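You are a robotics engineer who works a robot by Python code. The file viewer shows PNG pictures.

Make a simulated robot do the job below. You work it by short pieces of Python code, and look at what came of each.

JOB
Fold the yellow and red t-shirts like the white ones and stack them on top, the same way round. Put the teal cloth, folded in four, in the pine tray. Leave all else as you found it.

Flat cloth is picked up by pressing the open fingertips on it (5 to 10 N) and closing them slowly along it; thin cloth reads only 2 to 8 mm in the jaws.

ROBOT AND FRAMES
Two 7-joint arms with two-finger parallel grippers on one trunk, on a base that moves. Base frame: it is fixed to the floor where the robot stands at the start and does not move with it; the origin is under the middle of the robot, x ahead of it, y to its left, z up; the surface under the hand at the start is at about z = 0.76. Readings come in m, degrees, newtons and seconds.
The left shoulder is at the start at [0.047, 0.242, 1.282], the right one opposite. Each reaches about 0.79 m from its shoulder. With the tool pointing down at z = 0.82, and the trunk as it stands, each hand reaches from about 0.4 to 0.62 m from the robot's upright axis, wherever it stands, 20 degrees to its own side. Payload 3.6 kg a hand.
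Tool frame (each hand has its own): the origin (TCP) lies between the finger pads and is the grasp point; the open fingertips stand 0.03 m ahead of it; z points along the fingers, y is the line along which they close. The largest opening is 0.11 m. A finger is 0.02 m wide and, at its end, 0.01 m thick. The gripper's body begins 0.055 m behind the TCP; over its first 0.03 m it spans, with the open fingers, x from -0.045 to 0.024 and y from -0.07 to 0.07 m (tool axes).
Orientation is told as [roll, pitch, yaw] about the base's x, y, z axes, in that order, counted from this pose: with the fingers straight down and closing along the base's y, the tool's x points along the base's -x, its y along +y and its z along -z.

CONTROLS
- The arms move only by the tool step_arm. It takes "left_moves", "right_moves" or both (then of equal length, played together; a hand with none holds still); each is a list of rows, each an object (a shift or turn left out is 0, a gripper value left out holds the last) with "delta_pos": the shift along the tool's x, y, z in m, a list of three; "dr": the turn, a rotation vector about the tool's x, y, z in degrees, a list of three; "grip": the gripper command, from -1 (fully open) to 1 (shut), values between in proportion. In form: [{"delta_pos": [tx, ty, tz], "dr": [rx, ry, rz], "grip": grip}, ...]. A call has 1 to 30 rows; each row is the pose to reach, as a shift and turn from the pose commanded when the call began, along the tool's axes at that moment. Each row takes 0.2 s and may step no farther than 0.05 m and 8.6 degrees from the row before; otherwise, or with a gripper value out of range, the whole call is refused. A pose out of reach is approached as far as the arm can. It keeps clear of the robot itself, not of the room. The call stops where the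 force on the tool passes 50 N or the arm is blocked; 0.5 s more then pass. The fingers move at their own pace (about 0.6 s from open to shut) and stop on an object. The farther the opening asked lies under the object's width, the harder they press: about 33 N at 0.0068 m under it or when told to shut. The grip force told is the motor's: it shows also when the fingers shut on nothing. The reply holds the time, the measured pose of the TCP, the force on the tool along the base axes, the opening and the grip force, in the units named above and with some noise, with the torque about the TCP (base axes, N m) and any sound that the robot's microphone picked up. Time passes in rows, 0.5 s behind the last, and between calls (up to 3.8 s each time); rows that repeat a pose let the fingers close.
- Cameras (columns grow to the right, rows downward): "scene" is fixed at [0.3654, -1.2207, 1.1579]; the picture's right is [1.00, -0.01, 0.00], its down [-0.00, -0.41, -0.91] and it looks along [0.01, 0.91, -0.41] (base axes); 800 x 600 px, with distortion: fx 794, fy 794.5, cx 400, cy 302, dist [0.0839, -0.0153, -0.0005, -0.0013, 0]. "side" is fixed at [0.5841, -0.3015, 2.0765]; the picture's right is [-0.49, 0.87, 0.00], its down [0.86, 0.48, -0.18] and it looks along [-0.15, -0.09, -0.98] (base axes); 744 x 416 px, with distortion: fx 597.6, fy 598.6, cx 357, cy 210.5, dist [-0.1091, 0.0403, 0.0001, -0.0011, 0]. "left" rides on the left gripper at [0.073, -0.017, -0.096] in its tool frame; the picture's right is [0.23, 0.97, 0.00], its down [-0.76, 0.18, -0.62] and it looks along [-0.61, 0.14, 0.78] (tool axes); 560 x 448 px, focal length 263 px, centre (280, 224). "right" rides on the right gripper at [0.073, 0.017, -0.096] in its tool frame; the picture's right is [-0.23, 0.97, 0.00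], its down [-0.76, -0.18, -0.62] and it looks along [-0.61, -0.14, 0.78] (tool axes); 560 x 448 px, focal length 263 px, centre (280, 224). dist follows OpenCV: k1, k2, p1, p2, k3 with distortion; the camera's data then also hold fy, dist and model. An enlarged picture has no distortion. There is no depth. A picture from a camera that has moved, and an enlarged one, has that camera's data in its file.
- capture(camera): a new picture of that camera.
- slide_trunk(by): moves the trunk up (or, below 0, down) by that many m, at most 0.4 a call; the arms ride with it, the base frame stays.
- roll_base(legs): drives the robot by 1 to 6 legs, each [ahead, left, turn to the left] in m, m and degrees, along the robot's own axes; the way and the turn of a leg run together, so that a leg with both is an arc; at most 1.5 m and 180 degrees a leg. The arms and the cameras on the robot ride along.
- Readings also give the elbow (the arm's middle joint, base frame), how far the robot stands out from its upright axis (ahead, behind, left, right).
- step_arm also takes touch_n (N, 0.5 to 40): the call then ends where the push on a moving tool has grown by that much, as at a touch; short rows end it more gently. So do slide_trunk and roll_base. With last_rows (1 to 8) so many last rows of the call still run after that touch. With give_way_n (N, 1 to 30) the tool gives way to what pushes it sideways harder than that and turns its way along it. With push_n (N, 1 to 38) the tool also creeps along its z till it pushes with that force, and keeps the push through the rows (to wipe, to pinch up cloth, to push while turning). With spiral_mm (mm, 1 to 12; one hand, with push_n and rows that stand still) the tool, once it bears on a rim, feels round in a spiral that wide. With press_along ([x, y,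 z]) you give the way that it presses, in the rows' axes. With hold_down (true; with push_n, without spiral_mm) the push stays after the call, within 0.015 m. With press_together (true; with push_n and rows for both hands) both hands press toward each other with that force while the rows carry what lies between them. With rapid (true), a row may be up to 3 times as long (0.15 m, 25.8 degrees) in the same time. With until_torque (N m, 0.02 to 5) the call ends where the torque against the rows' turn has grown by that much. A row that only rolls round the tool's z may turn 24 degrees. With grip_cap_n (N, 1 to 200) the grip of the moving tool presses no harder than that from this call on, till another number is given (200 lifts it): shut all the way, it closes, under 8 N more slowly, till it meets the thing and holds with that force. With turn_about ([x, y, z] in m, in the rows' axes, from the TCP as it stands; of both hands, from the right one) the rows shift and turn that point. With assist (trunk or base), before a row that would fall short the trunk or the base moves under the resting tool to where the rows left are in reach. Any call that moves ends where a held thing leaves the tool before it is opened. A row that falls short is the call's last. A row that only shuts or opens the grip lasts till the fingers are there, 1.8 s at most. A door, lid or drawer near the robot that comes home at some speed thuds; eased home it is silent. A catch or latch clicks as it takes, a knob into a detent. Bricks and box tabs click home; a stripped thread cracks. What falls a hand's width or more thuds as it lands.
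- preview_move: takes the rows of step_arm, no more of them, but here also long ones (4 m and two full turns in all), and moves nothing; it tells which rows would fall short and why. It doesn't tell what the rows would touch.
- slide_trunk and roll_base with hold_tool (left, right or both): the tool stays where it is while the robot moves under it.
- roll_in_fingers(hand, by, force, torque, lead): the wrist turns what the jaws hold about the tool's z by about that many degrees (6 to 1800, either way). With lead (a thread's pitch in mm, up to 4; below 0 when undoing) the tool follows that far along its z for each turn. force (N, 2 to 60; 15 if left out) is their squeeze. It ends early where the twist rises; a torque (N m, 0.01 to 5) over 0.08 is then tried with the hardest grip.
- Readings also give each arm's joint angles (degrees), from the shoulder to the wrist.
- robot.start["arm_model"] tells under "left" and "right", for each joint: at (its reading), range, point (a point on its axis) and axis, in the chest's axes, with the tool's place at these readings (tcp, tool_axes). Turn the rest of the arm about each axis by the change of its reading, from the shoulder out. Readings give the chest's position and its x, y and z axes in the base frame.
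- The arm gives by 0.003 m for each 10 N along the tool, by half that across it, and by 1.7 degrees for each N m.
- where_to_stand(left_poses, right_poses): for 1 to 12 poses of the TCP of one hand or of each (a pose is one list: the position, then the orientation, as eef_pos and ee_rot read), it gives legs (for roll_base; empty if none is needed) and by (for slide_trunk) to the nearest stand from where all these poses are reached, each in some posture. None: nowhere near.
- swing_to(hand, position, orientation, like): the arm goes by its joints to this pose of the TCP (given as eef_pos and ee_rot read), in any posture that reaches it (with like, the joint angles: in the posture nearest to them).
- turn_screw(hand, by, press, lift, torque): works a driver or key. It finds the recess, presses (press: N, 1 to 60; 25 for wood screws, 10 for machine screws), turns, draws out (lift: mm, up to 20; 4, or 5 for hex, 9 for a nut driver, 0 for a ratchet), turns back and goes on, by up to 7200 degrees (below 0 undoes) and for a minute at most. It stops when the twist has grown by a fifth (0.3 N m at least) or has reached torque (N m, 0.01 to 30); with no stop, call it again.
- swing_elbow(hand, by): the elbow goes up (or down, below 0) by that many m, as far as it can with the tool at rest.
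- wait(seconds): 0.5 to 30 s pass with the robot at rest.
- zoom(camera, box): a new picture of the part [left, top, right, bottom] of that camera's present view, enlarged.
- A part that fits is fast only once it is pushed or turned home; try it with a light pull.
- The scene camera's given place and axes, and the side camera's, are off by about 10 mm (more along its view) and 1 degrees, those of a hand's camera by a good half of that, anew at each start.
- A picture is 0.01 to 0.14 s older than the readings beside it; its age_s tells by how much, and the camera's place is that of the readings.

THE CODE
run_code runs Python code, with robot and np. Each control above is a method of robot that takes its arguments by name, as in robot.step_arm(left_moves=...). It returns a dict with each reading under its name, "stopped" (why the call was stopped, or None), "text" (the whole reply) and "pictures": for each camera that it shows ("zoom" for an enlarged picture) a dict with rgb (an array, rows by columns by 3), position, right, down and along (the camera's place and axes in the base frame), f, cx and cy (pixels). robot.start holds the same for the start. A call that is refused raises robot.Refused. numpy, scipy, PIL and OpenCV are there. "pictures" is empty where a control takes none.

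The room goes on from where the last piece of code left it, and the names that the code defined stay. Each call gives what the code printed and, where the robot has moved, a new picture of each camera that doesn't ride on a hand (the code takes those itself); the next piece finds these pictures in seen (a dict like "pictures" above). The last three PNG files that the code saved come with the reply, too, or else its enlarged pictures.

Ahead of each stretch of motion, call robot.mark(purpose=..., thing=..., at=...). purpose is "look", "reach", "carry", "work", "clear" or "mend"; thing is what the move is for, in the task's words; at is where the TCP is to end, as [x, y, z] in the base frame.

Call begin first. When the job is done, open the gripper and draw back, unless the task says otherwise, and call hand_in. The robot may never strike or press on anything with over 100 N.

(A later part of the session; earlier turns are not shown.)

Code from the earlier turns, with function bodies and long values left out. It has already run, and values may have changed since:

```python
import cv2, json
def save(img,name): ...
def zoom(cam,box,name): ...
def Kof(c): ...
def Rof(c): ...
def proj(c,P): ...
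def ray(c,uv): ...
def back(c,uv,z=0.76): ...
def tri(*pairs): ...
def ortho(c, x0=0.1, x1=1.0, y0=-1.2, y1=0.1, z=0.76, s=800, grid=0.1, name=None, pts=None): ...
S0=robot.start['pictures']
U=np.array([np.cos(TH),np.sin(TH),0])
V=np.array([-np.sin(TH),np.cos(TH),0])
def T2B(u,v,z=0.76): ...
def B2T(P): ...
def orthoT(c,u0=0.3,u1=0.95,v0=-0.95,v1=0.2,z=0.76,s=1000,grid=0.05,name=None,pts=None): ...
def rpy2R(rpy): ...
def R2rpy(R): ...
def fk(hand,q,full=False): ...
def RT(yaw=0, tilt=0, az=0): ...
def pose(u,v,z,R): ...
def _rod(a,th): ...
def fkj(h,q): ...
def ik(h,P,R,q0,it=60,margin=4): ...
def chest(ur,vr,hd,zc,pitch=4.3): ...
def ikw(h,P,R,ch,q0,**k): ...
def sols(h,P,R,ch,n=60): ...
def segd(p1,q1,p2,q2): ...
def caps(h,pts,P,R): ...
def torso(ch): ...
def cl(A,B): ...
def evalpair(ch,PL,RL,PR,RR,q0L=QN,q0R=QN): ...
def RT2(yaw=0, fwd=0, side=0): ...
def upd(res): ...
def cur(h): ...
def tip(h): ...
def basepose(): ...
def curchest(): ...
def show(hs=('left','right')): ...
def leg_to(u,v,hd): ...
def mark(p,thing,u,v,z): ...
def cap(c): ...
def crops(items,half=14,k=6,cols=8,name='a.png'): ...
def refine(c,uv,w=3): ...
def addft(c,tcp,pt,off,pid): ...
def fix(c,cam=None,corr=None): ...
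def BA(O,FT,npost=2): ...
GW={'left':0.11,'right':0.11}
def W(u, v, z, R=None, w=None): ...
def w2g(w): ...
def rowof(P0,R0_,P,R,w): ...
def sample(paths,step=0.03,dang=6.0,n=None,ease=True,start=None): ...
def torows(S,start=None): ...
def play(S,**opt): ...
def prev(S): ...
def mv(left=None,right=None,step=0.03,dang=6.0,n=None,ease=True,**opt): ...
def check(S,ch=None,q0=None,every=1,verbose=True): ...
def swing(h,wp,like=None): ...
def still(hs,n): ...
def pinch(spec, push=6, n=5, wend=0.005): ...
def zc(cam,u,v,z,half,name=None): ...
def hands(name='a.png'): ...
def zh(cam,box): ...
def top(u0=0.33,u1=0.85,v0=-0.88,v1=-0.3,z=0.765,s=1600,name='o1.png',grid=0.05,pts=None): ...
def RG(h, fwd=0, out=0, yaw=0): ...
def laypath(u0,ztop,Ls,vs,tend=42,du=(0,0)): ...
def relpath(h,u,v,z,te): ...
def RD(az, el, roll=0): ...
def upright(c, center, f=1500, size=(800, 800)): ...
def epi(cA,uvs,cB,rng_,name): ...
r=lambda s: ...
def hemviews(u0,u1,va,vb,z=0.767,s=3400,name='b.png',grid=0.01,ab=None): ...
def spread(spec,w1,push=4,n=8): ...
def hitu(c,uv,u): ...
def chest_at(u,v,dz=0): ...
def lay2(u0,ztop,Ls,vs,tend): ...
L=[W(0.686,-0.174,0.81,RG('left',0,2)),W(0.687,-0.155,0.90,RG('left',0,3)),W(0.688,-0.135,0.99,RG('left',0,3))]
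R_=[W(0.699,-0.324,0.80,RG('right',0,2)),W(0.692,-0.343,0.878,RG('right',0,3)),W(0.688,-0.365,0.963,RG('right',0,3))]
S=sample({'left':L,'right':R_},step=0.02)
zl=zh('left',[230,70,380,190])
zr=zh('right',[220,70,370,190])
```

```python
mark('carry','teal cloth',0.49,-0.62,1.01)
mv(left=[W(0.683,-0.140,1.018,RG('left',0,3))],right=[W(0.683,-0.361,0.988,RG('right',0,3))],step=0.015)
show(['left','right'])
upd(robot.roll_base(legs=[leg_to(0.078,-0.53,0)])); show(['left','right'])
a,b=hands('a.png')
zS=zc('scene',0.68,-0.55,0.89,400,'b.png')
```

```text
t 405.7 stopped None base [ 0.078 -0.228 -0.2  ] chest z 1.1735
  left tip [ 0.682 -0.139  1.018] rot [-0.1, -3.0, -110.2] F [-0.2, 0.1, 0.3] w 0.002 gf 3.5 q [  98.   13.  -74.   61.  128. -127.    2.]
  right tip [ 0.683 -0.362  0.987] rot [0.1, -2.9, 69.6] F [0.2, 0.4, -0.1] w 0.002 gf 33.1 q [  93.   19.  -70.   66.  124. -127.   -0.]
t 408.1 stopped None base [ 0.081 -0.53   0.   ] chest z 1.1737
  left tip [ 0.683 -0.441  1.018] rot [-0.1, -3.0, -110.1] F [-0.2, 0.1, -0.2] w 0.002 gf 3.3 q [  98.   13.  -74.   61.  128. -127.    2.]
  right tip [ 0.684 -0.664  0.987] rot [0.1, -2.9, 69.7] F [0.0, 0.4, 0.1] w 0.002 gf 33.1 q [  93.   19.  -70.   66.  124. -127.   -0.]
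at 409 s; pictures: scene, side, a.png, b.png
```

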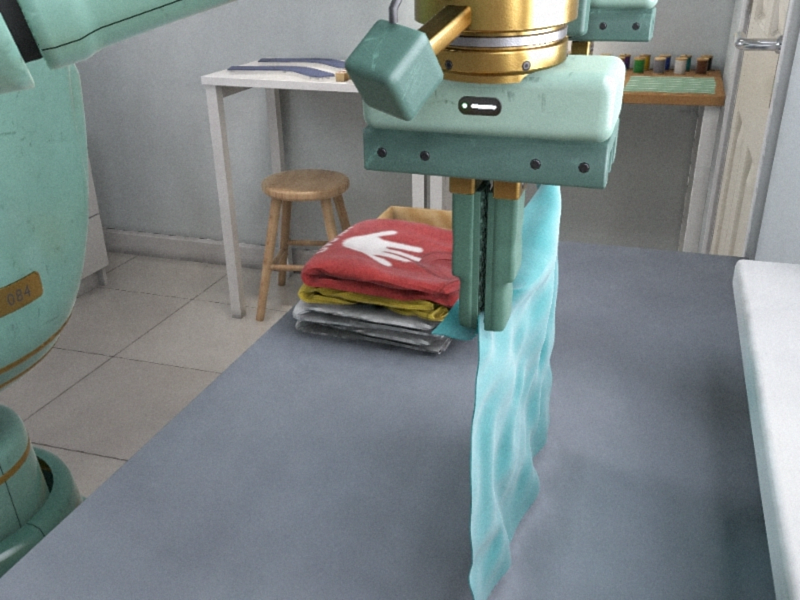

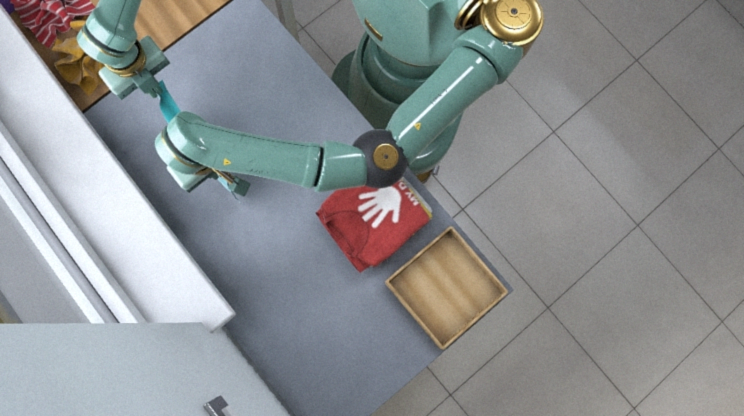

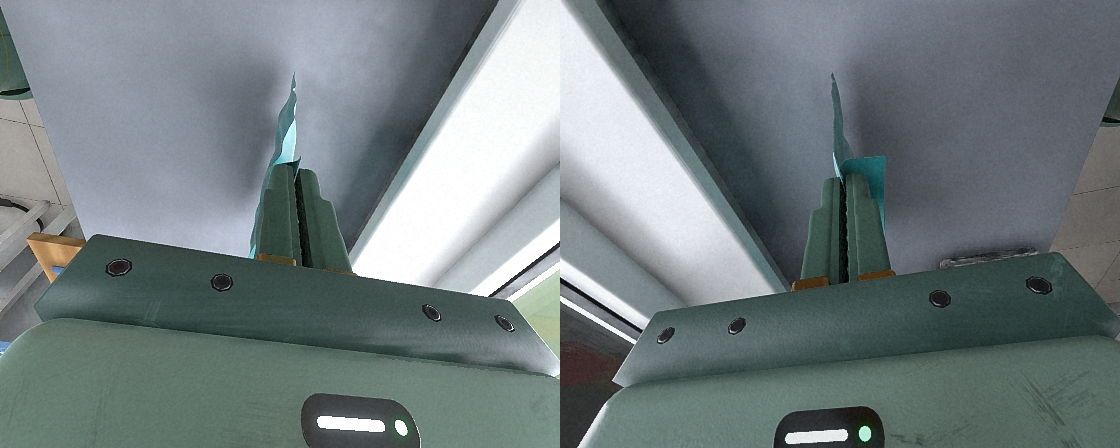

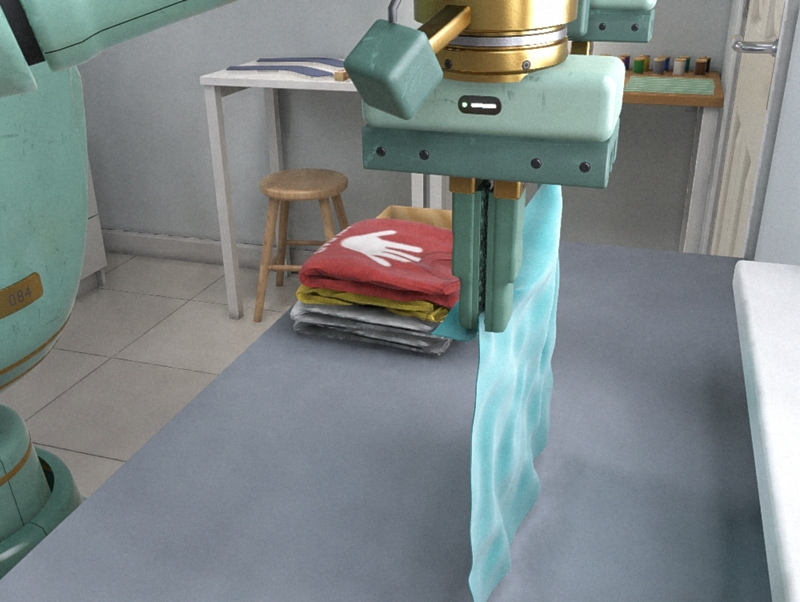

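```python
def hitv(c,uv,v):
    r=ray(c,uv)[0]; p=np.asarray(c['position']); t=(v-p@V)/(r@V); return np.round(B2T(p+r*t),4)
fa,fb,fS=fix(a),fix(b),fix(zS)
for v in (-0.42,-0.425,-0.43): print('L',hitv(fa,(294,72),v))
for v in (-0.675,-0.68,-0.685): print('R',hitv(fb,(272,73),v))
P,e=tri((fa,(294,72)),(fS,(547,452))); print(np.round(B2T(P),3),e)
class LF:
    def __init__(s,u,v,ang):
        s.o=np.array([u,v]); s.ang=ang; c,n=np.cos(np.radians(ang)),np.sin(np.radians(ang)); s.A=np.array([c,n]); s.B=np.array([-n,c])
        s.a3=c*U+n*V; s.b3=-n*U+c*V
    def uv(s,a,b): return s.o+a*s.A+b*s.B
    def W(s,h,a,b,z,fwd=0,out=3,w=None): return W(*s.uv(a,b),z,RG(h,fwd,out,s.ang),w)
    def ab(s,p): d=np.asarray(p[:2])-s.o; return np.round([d@s.A,d@s.B]+list(p[2:]),4)
    def ortho(s,c,a0,a1,b0,b1,z=0.764,sc=3000,grid=0.02):
        H=int(round((a1-a0)*sc)); Wd=int(round((b1-b0)*sc))
        bb,aa=np.meshgrid(b1-(np.arange(Wd)+.5)/sc,a1-(np.arange(H)+.5)/sc)
        P=T2B(s.o[0],s.o[1],z)+aa.reshape(-1,1)*s.a3+bb.reshape(-1,1)*s.b3
        q=proj(c,P).astype(np.float32)
        img=cv2.remap(np.ascontiguousarray(c['rgb']),q[:,0].reshape(H,Wd),q[:,1].reshape(H,Wd),cv2.INTER_CUBIC); ov=img.copy()
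        As=np.arange(np.ceil(a0/grid-1e-6)*grid,a1+1e-6,grid); Bs=np.arange(np.ceil(b0/grid-1e-6)*grid,b1+1e-6,grid)
        for x in As: cv2.line(ov,(0,int(round((a1-x)*sc))),(Wd,int(round((a1-x)*sc))),(0,0,0),1)
        for y in Bs: cv2.line(ov,(int(round((b1-y)*sc)),0),(int(round((b1-y)*sc)),H),(0,0,0),1)
        img=cv2.addWeighted(ov,0.25,img,0.75,0)
        for x in As: cv2.putText(img,f'{x:.2f}',(2,int(round((a1-x)*sc))-2),0,0.4,(255,0,0),1,cv2.LINE_AA)
        for y in Bs: cv2.putText(img,f'{y:.2f}',(int(round((b1-y)*sc))+2,12),0,0.38,(255,0,0),1,cv2.LINE_AA)
        return img
    def top(s,a0,a1,b0,b1,z=0.764,sc=3000,grid=0.02,name='o1.png'):
        c=fix(S0['side'],'side'); q=proj(c,[T2B(*s.uv(a_,b_),z) for a_ in(a0,a1) for b_ in (b0,b1)])
        box=[float(max(0,q[:,0].min())),float(max(0,q[:,1].min())),float(min(744,q[:,0].max())),float(min(416,q[:,1].max()))]
        z_=robot.zoom(camera='side',box=box)['pictures']['zoom']; z_['cam']='side'
        save(s.ortho(fix(z_),a0,a1,b0,b1,z,sc,grid),name)
F1=LF(0.53,-0.513,-35); hb=0.1112
Rp=[(-0.035,0.222),(-0.028,0.203),(0.01,0.190),(0.075,0.140),(0.135,0.085),(0.112,0.068),(0.08,0.042),(0.052,0.008)]
Lp=[(-0.035,0.252),(-0.028,0.233),(0.01,0.220),(0.075,0.170),(0.135,0.115),(0.100,0.095),(0.058,0.062),(0.022,0.008)]
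L=[F1.W('left',a_,hb,0.762+h_) for a_,h_ in Lp]; R_=[F1.W('right',a_,-hb,0.762+h_) for a_,h_ in Rp]
S=sample({'left':L,'right':R_},step=0.022)
print(len(S['left']),prev(S)); print(check(S,every=3))
```

```text
L [ 0.684 -0.42   0.855]
L [ 0.686 -0.425  0.829]
L [ 0.688 -0.43   0.802]
R [ 0.691 -0.675  0.734]
R [ 0.69 -0.68  0.76]
R [ 0.688 -0.685  0.786]
[ 0.693 -0.438  0.759] [array([1.3, 0.2]), array([-2. , -0.1])]
37 every row is in reach
0 eL 0.000 eR 0.000 arm 0.137 tor 0.192 sill 0.183 [  98.   13.  -74.   61.  129. -127.    2.] [  93.   20.  -70.   67.  124. -127.    0.]
3 eL 0.000 eR 0.000 arm 0.131 tor 0.204 sill 0.219 [  98.   18.  -74.   71.  131. -127.    5.] [  92.   24.  -73.   81.  128. -126.   13.]
6 eL 0.000 eR 0.000 arm 0.126 tor 0.181 sill 0.252 [  97.   25.  -74.   85.  134. -128.    6.] [  94.   28.  -77.  102.  130. -121.   34.]
9 eL 0.000 eR 0.000 arm 0.129 tor 0.111 sill 0.280 [  96.   30.  -74.   95.  137. -129.    3.] [  98.   28.  -82.  117.  130. -116.   56.]
12 eL 0.000 eR 0.000 arm 0.135 tor 0.077 sill 0.293 [  95.   32.  -72.   99.  139. -131.   -2.] [ 101.   26.  -85.  124.  129. -112.   71.]
15 eL 0.000 eR 0.000 arm 0.137 tor 0.059 sill 0.292 [  93.   31.  -71.  100.  139. -133.   -8.] [ 102.   26.  -87.  125.  128. -109.   80.]
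18 eL 0.000 eR 0.000 arm 0.137 tor 0.118 sill 0.238 [  88.   22.  -68.   86.  129. -133.  -15.] [  95.   32.  -86.  120.  122. -110.   69.]
21 eL 0.000 eR 0.000 arm 0.137 tor 0.168 sill 0.183 [  83.   12.  -64.   69.  116. -130.  -26.] [  87.   35.  -84.  113.  114. -109.   57.]
24 eL 0.000 eR 0.000 arm 0.137 tor 0.145 sill 0.125 [  82.   -4.  -58.   40.   97. -119.  -48.] [  80.   36.  -81.  102.  107. -106.   43.]
27 eL 0.000 eR 0.000 arm 0.137 tor 0.167 sill 0.123 [  75.    4.  -59.   55.   97. -120.  -42.] [  76.   35.  -82.  103.  102. -103.   44.]
30 eL 0.000 eR 0.000 arm 0.138 tor 0.190 sill 0.140 [  67.   12.  -60.   70.   96. -119.  -37.] [  72.   33.  -85.  106.   96. -101.   48.]
33 eL 0.000 eR 0.000 arm 0.138 tor 0.185 sill 0.151 [  62.   15.  -61.   74.   92. -115.  -39.] [ 69.  32. -86. 106.  92. -99.  50.]
36 eL 0.000 eR 0.000 arm 0.138 tor 0.184 sill 0.154 [  61.   16.  -61.   75.   91. -114.  -40.] [ 68.  32. -86. 106.  91. -99.  50.]
36 eL 0.000 eR 0.000 arm 0.138 tor 0.184 sill 0.154 [  61.   16.  -61.   75.   91. -114.  -40.] [ 68.  32. -86. 106.  91. -99.  50.]
{'e': 0.0, 'arm': 0.126, 'tor': 0.059, 'sill': 0.123}
at 409 s; pictures: scene, side
```

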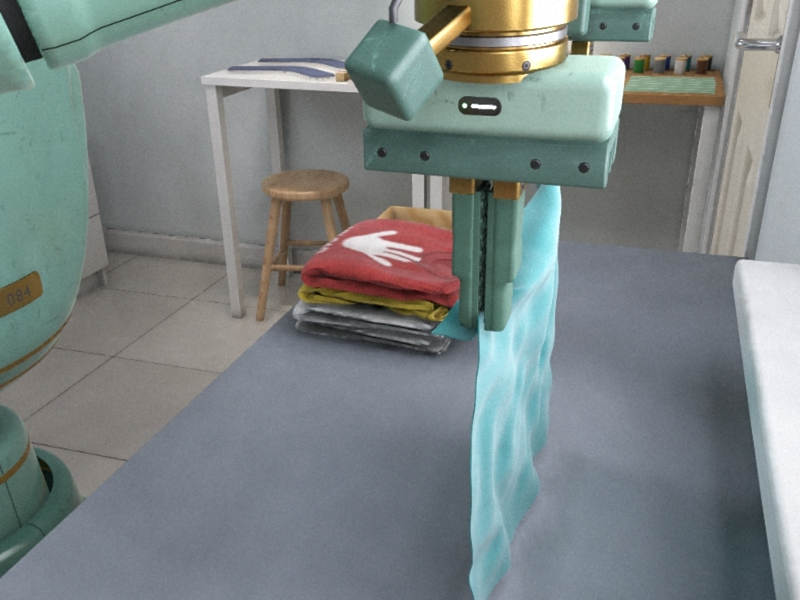

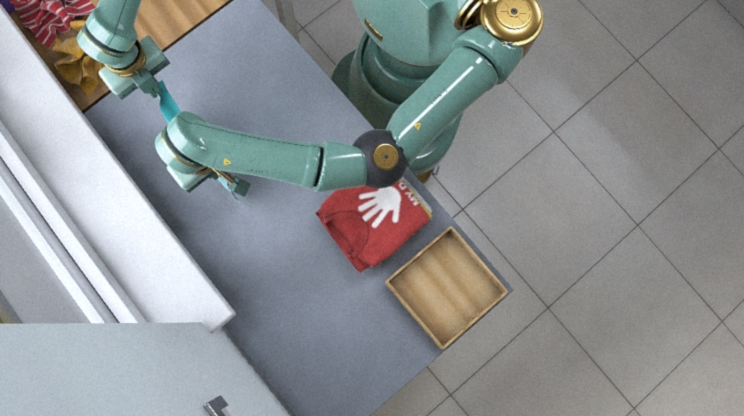

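```python
zS=zc('scene',0.69,-0.55,0.79,130,'b.png')
zl=zh('left',[230,55,360,159]); zr=zh('right',[215,55,345,159])
save(np.hstack([zl['rgb'],zr['rgb']]),'a.png')
zS2=zc('scene',0.685,-0.44,1.0,60,'o1.png')
```

```text
at 409 s; pictures: b.png, a.png, o1.png
```

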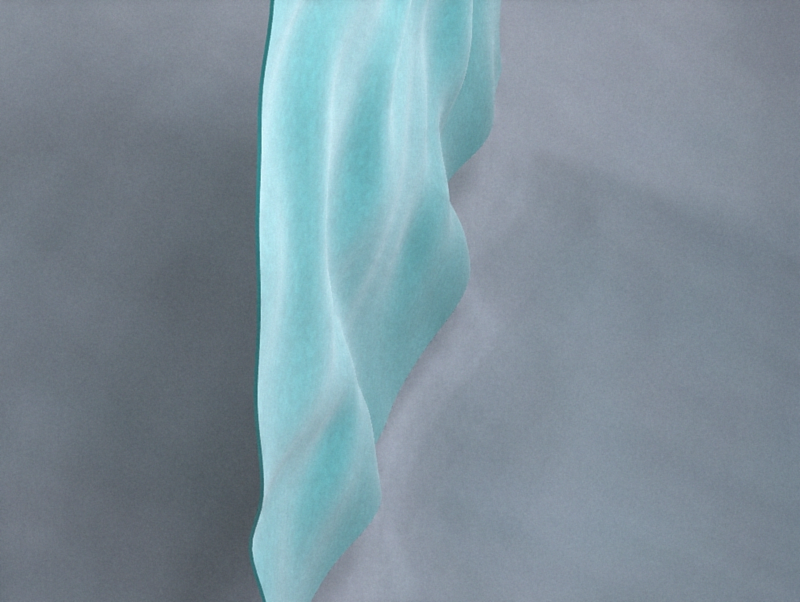

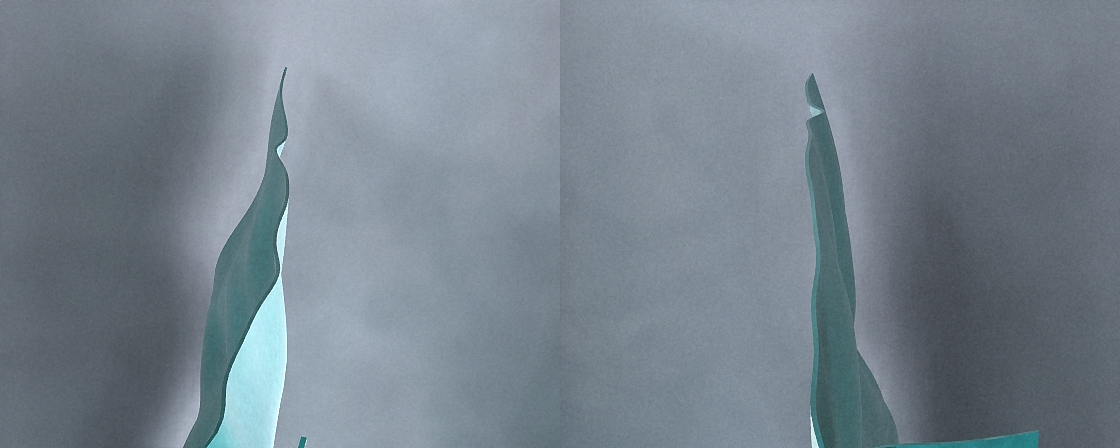

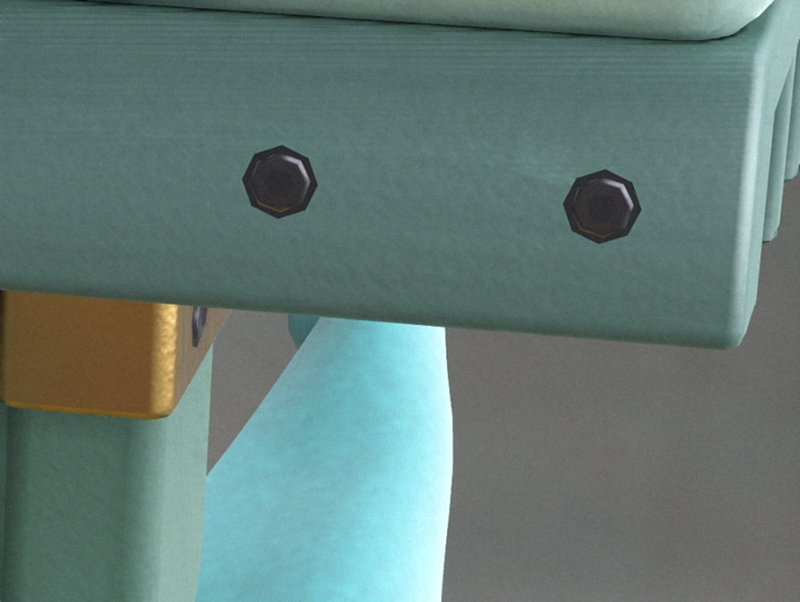

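```python
Rp=[(-0.036,0.238),(-0.030,0.220),(0.002,0.203),(0.075,0.148),(0.135,0.095)]
mid=LF(0.605,-0.535,-17)
L=[mid.W('left',0,hb,0.762+0.272)]+[F1.W('left',a_,hb,0.762+h_+0.03) for a_,h_ in Rp]; R_=[mid.W('right',0,-hb,0.762+0.242)]+[F1.W('right',a_,-hb,0.762+h_) for a_,h_ in Rp]
S=sample({'left':L,'right':R_},step=0.02)
print(len(S['left']),check(S,every=3,verbose=False))
d=[np.linalg.norm((S['left'][i][0]+0.03*S['left'][i][1][:,2])-(S['right'][i][0]+0.03*S['right'][i][1][:,2])) for i in range(len(S['left']))]; print(np.round([min(d),max(d)],4))
mark('work','teal cloth',*F1.uv(0.135,-hb),0.887)
play(S); show(['left','right'])
a,b=hands('a.png')
zS=zc('scene',0.6,-0.55,0.80,260,'b.png')
F1.top(-0.06,0.2,-0.18,0.18,sc=2800)
```

```text
31 {'e': 0.0, 'arm': 0.136, 'tor': 0.055, 'sill': 0.119}
[0.224 0.225]
t 416.1 stopped None base [ 0.081 -0.53   0.   ] chest z 1.173
  left tip [ 0.705 -0.499  0.886] rot [-0.1, -3.2, -145.3] F [-1.6, -1.3, -0.3] w 0.002 gf 3.0 q [  85.   -6.  -63.   33.   99. -114.  -53.]
  right tip [ 0.576 -0.682  0.857] rot [0.1, -2.9, 34.5] F [1.5, 1.2, 0.1] w 0.002 gf 33.7 q [  81.   37.  -83.  100.  107. -104.   41.]
at 416 s; pictures: scene, side, a.png, b.png, o1.png
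```

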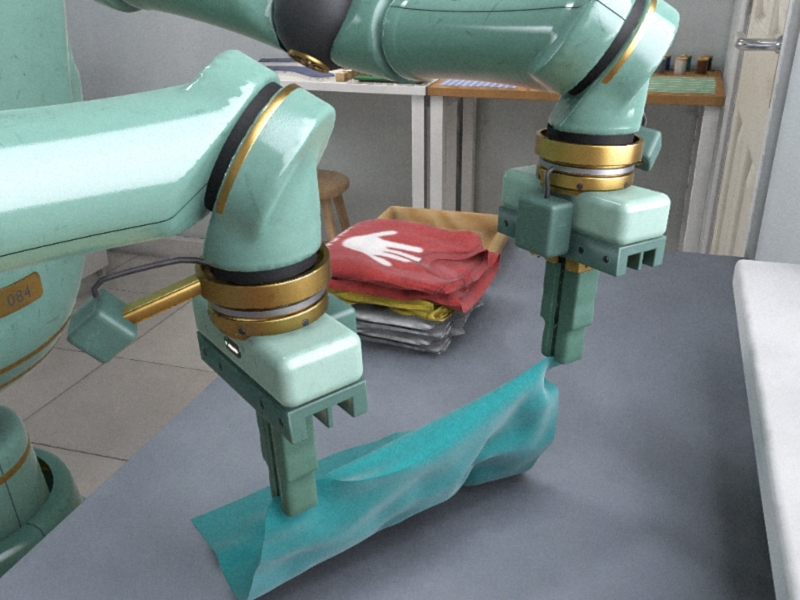

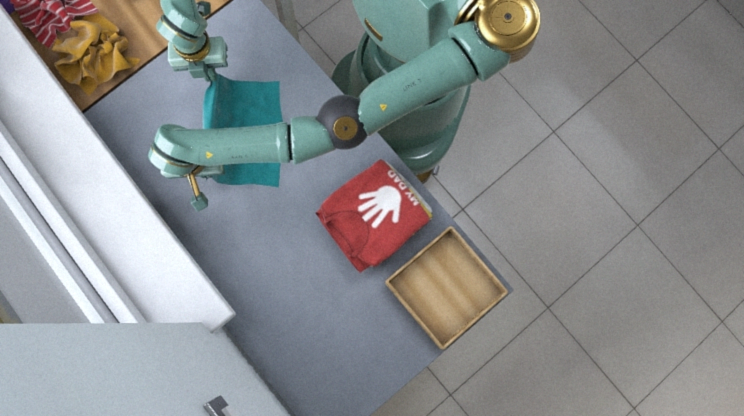

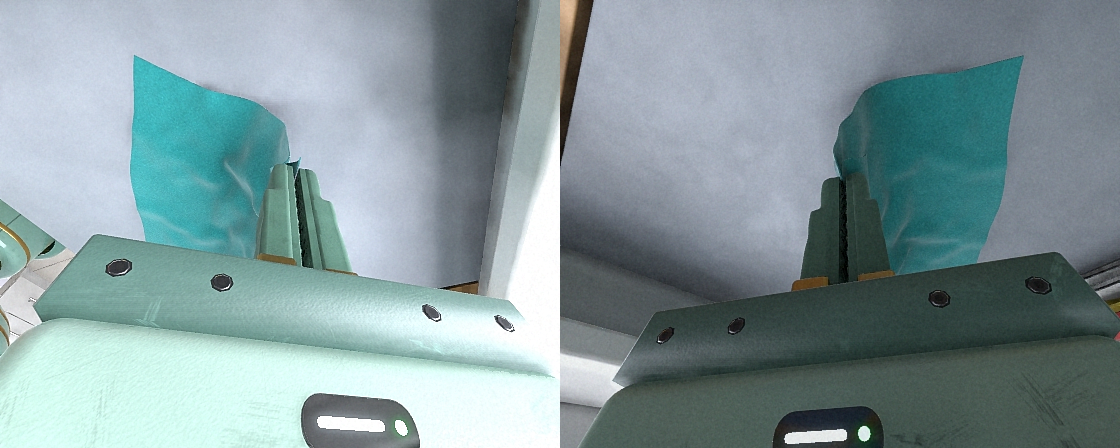

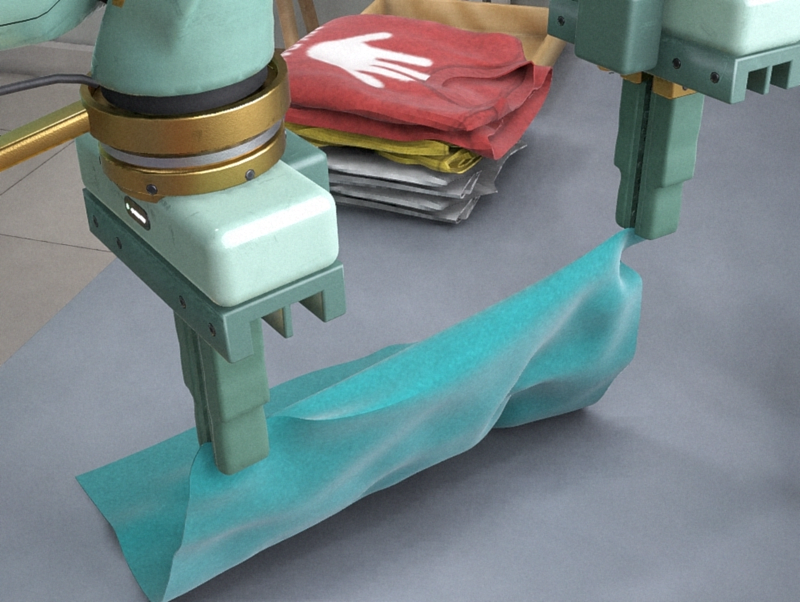

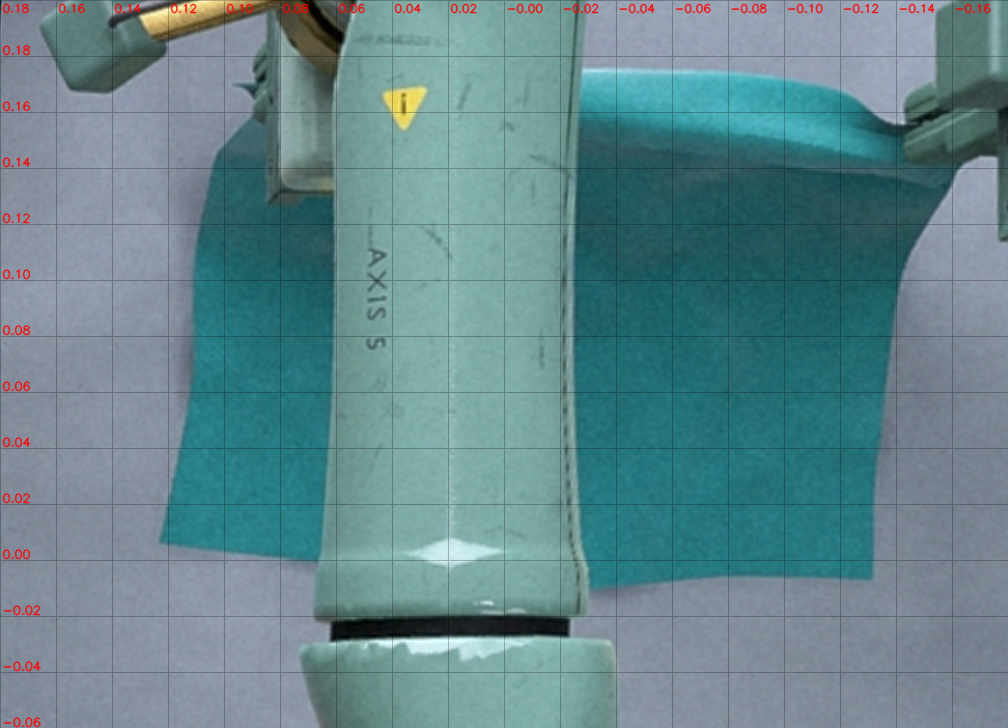

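```python
F1b=LF(0.53,-0.513,-35)
def W1(h,a_,b_,z,dy=-4,fwd=0,out=3,w=None): return W(*F1.uv(a_,b_),z,RG(h,fwd,out,F1.ang+dy),w)
Rp=[(0.114,-0.113,0.074,-1.5),(0.081,-0.115,0.047,-3),(0.055,-0.116,0.022,-4),(0.047,-0.116,0.012,-4)]
Lp=[(0.108,0.105,0.101,-1.5),(0.066,0.103,0.067,-3),(0.036,0.102,0.030,-4),(0.026,0.102,0.013,-4)]
S=sample({'left':[W1('left',a_,b_,0.762+h_,dy) for a_,b_,h_,dy in Lp],'right':[W1('right',a_,b_,0.762+h_,dy) for a_,b_,h_,dy in Rp]},step=0.014)
print(len(S['left']),check(S,every=3,verbose=False))
mark('work','teal cloth',*F1.uv(0.047,-0.116),0.80)
play(S); show(['left','right'])
a,b=hands('a.png')
save(np.hstack([F1.ortho(fix(a),-0.03,0.15,0.03,0.17,sc=3800,grid=0.01),F1.ortho(fix(b),-0.03,0.15,-0.18,-0.04,sc=3800,grid=0.01)]),'b.png')
F1.top(-0.06,0.2,-0.18,0.18,sc=2800)
```

```text
15 {'e': 0.0, 'arm': 0.132, 'tor': 0.14, 'sill': 0.119}
t 419.6 stopped None base [ 0.081 -0.53   0.   ] chest z 1.173
  left tip [ 0.611 -0.444  0.775] rot [-0.1, -2.7, -149.0] F [-0.2, -0.1, 0.2] w 0.002 gf 3.4 q [  65.   16.  -67.   75.   94. -111.  -42.]
  right tip [ 0.502 -0.636  0.774] rot [0.1, -2.7, 30.8] F [0.3, 0.4, 0.0] w 0.002 gf 33.0 q [ 71.  32. -90. 108.  91. -97.  56.]
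at 420 s; pictures: scene, side, a.png, b.png, o1.png
```

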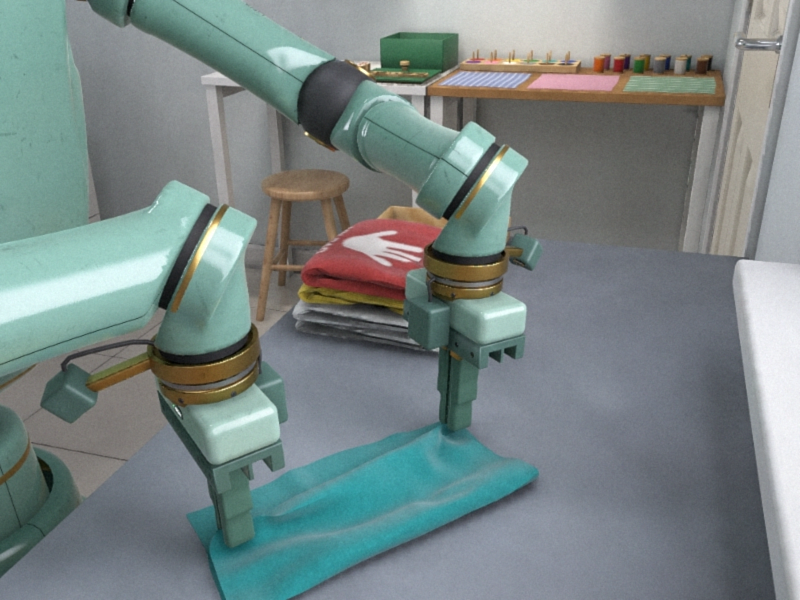

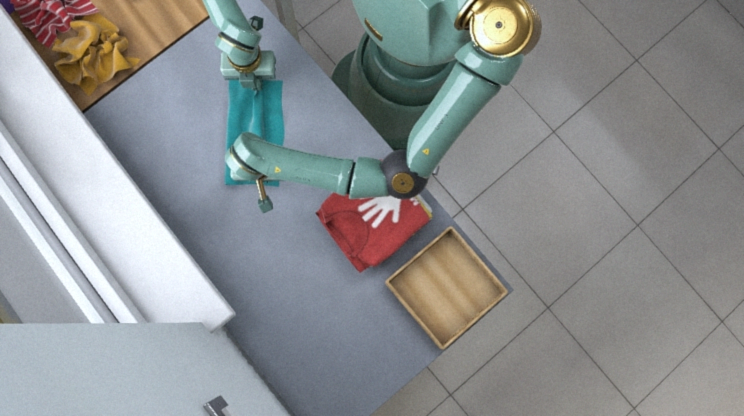

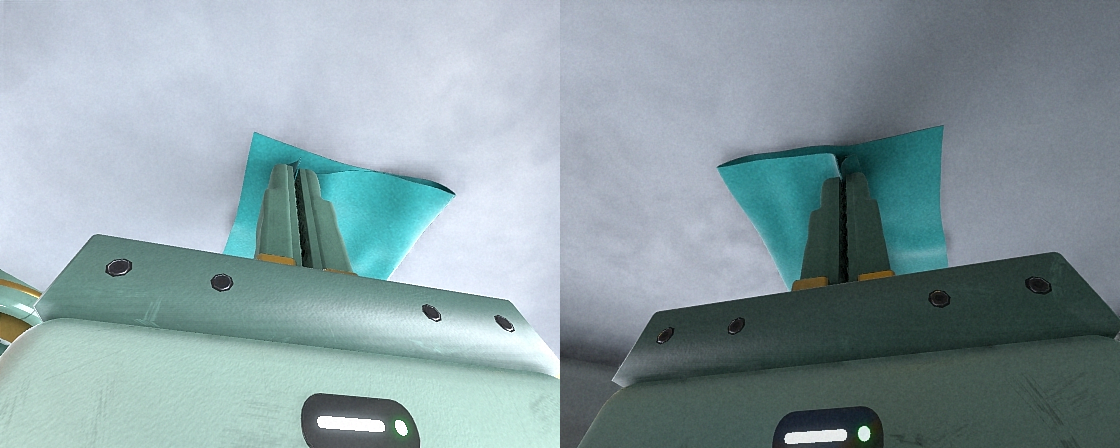

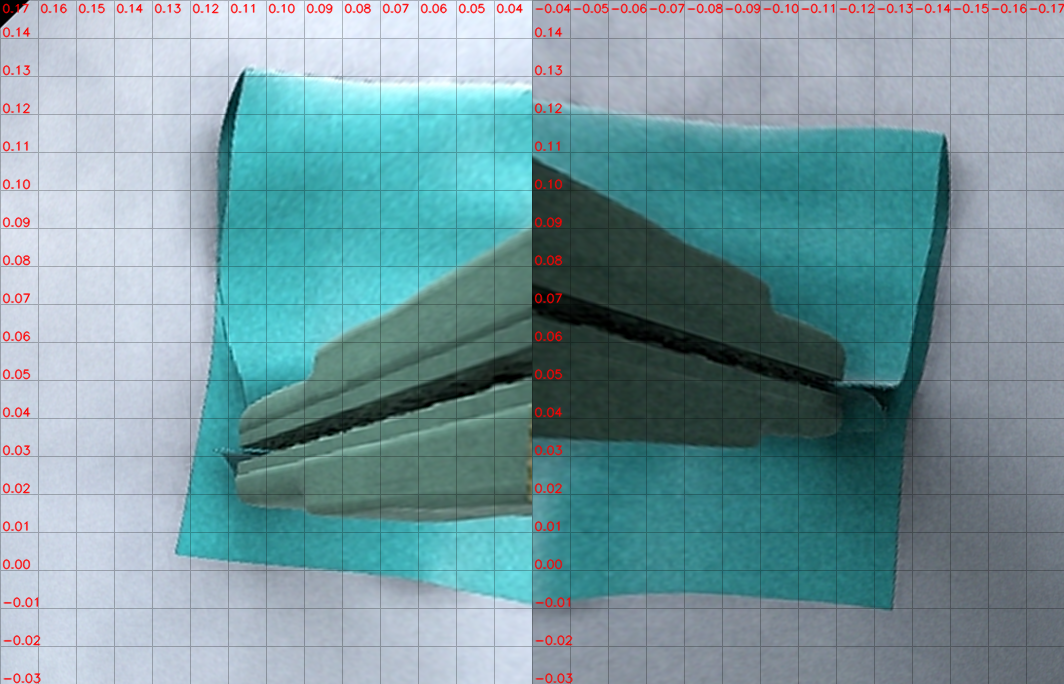

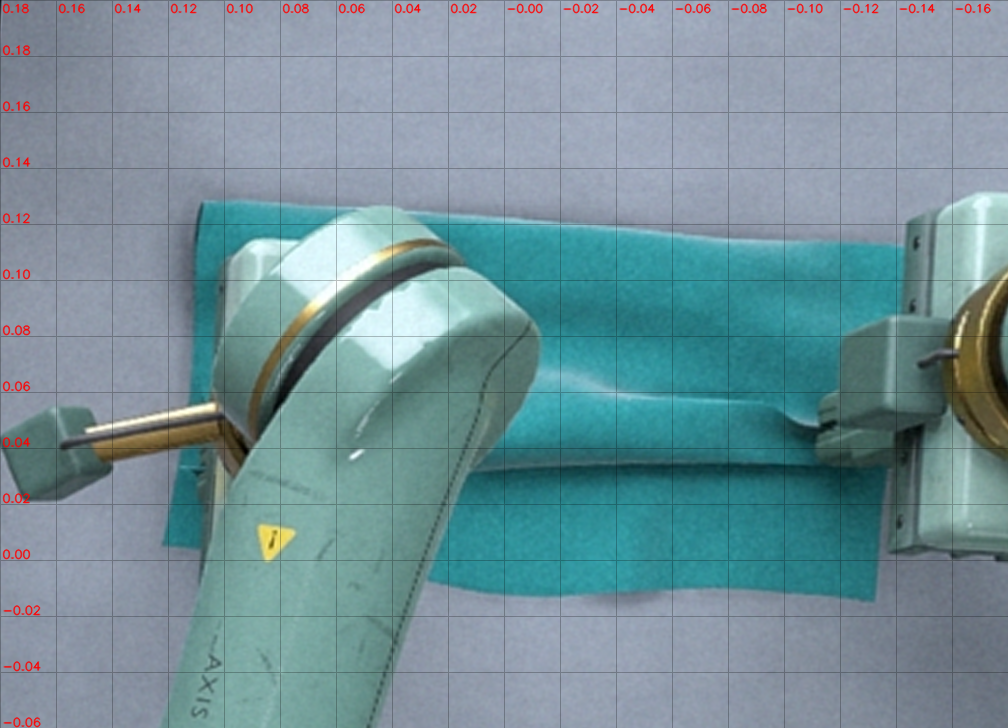

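```python
zl=zh('left',[240,115,370,219]); zr=zh('right',[230,115,360,219])
save(np.hstack([zl['rgb'],zr['rgb']]),'a.png')
zS=zc('scene',0.502,-0.636,0.775,70,'b.png')
zS2=zc('scene',0.611,-0.444,0.775,60,'o1.png')
```

```text
at 420 s; pictures: a.png, b.png, o1.png
```

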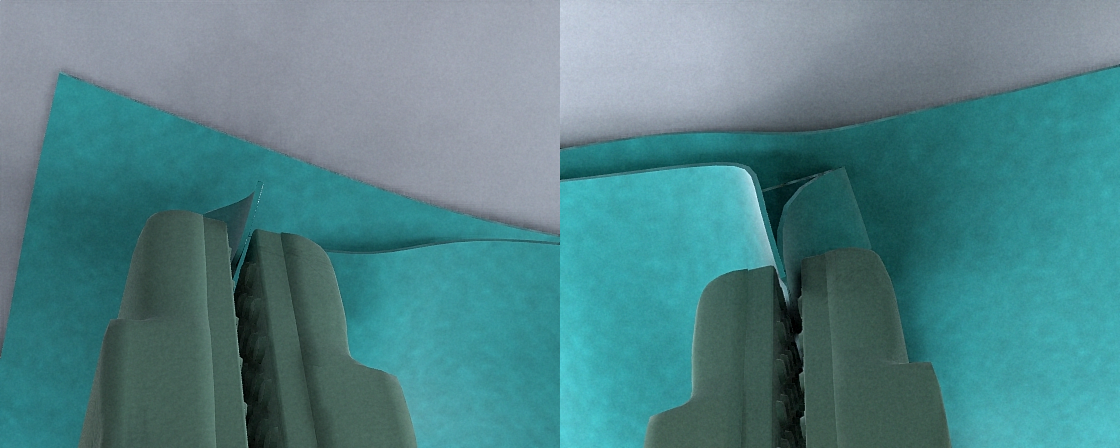

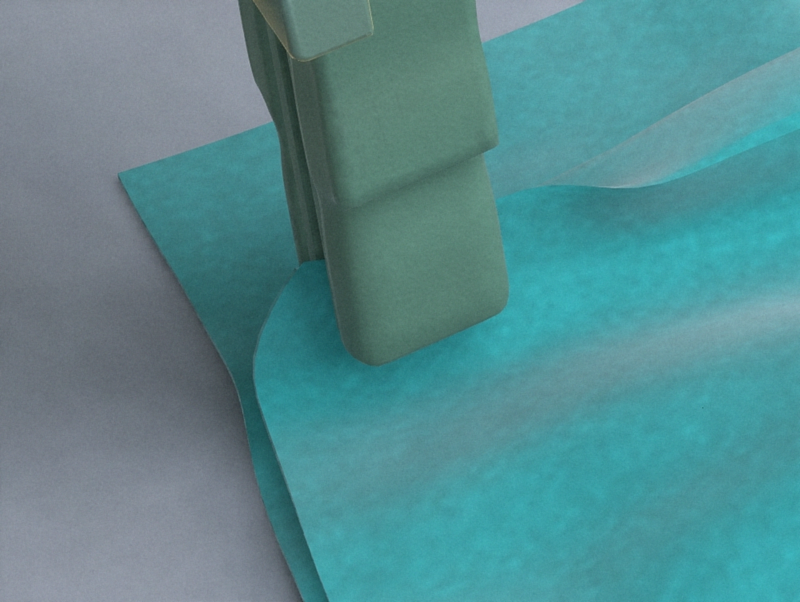

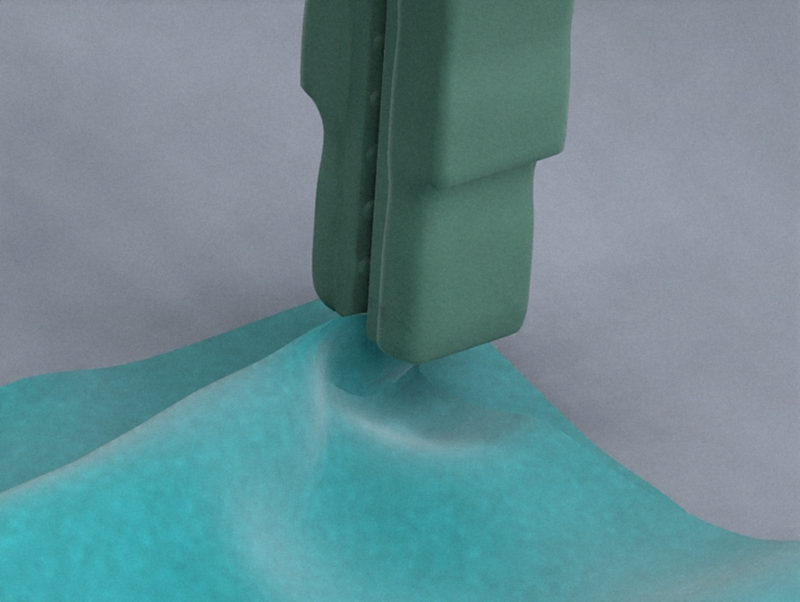

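```python
uc,vc=F1.uv(0.045,-0.04)
zc('scene',uc,vc,0.775,110,'b.png')
zc('side',*F1.uv(0.05,-0.07),0.775,55,'o1.png')
zl=zh('left',[200,130,420,306]); zr=zh('right',[200,130,420,306])
save(np.hstack([zl['rgb'],zr['rgb']]),'a.png')
```

```text
at 420 s; pictures: b.png, o1.png, a.png
```

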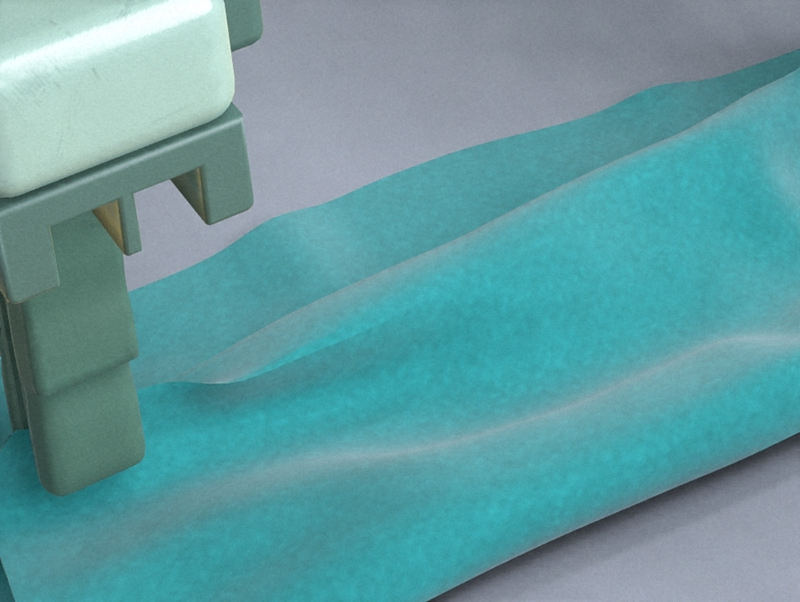

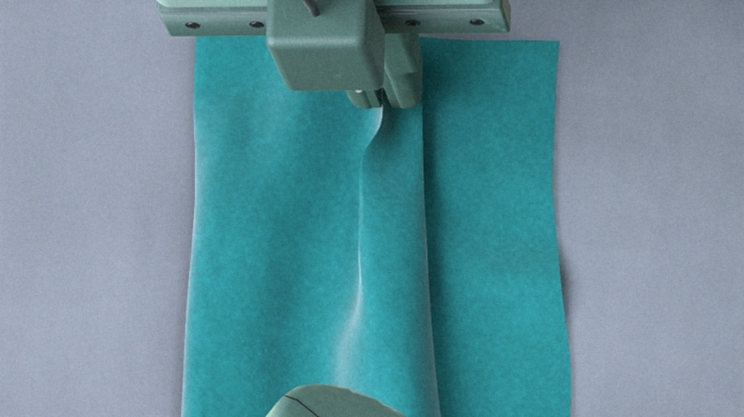

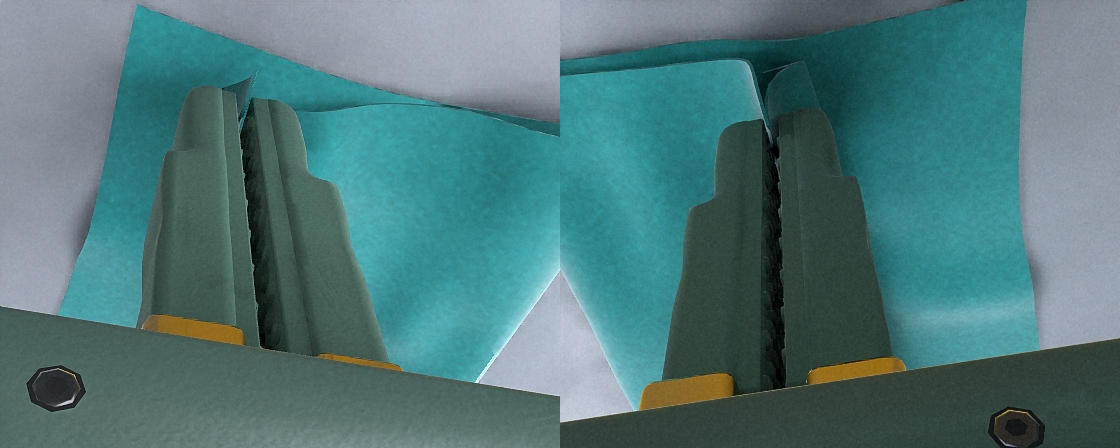

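```python
Rp=[(0.051,0.028,-8),(0.047,0.037,-18),(0.036,0.036,-26)]
Lp=[(0.030,0.030,-8),(0.026,0.039,-18),(0.016,0.037,-26)]
S=sample({'left':[W1('left',a_,0.101,0.762+h_,-4,f) for a_,h_,f in Lp],'right':[W1('right',a_,-0.116,0.762+h_,-4,f) for a_,h_,f in Rp]},step=0.012)
print(len(S['left']),prev(S),check(S,every=3,verbose=False))
mark('mend','teal cloth',*F1.uv(0.047,-0.116),0.796)
play(S); show(['left','right'])
zc('scene',uc,vc,0.785,150,'b.png')
F1.top(-0.06,0.2,-0.18,0.18,sc=2800)
zl=zh('left',[200,100,420,276]); zr=zh('right',[200,100,420,276])
save(np.hstack([zl['rgb'],zr['rgb']]),'a.png')
```

```text
7 every row is in reach {'e': 0.0, 'arm': 0.131, 'tor': 0.145, 'sill': 0.133}
t 421.4 stopped None base [ 0.081 -0.53   0.   ] chest z 1.173
  left tip [ 0.601 -0.44   0.8  ] rot [-25.9, -2.5, -147.9] F [-0.2, 0.0, 0.3] w 0.002 gf 3.8 q [  76.   -3.  -74.   38.  117. -137.  -37.]
  right tip [ 0.493 -0.629  0.798] rot [25.9, -3.0, 29.4] F [0.3, 0.1, -0.2] w 0.0019 gf 32.8 q [ 69.  36. -81.  97. 118. -92.  33.]
at 421 s; pictures: scene, side, b.png, o1.png, a.png
```

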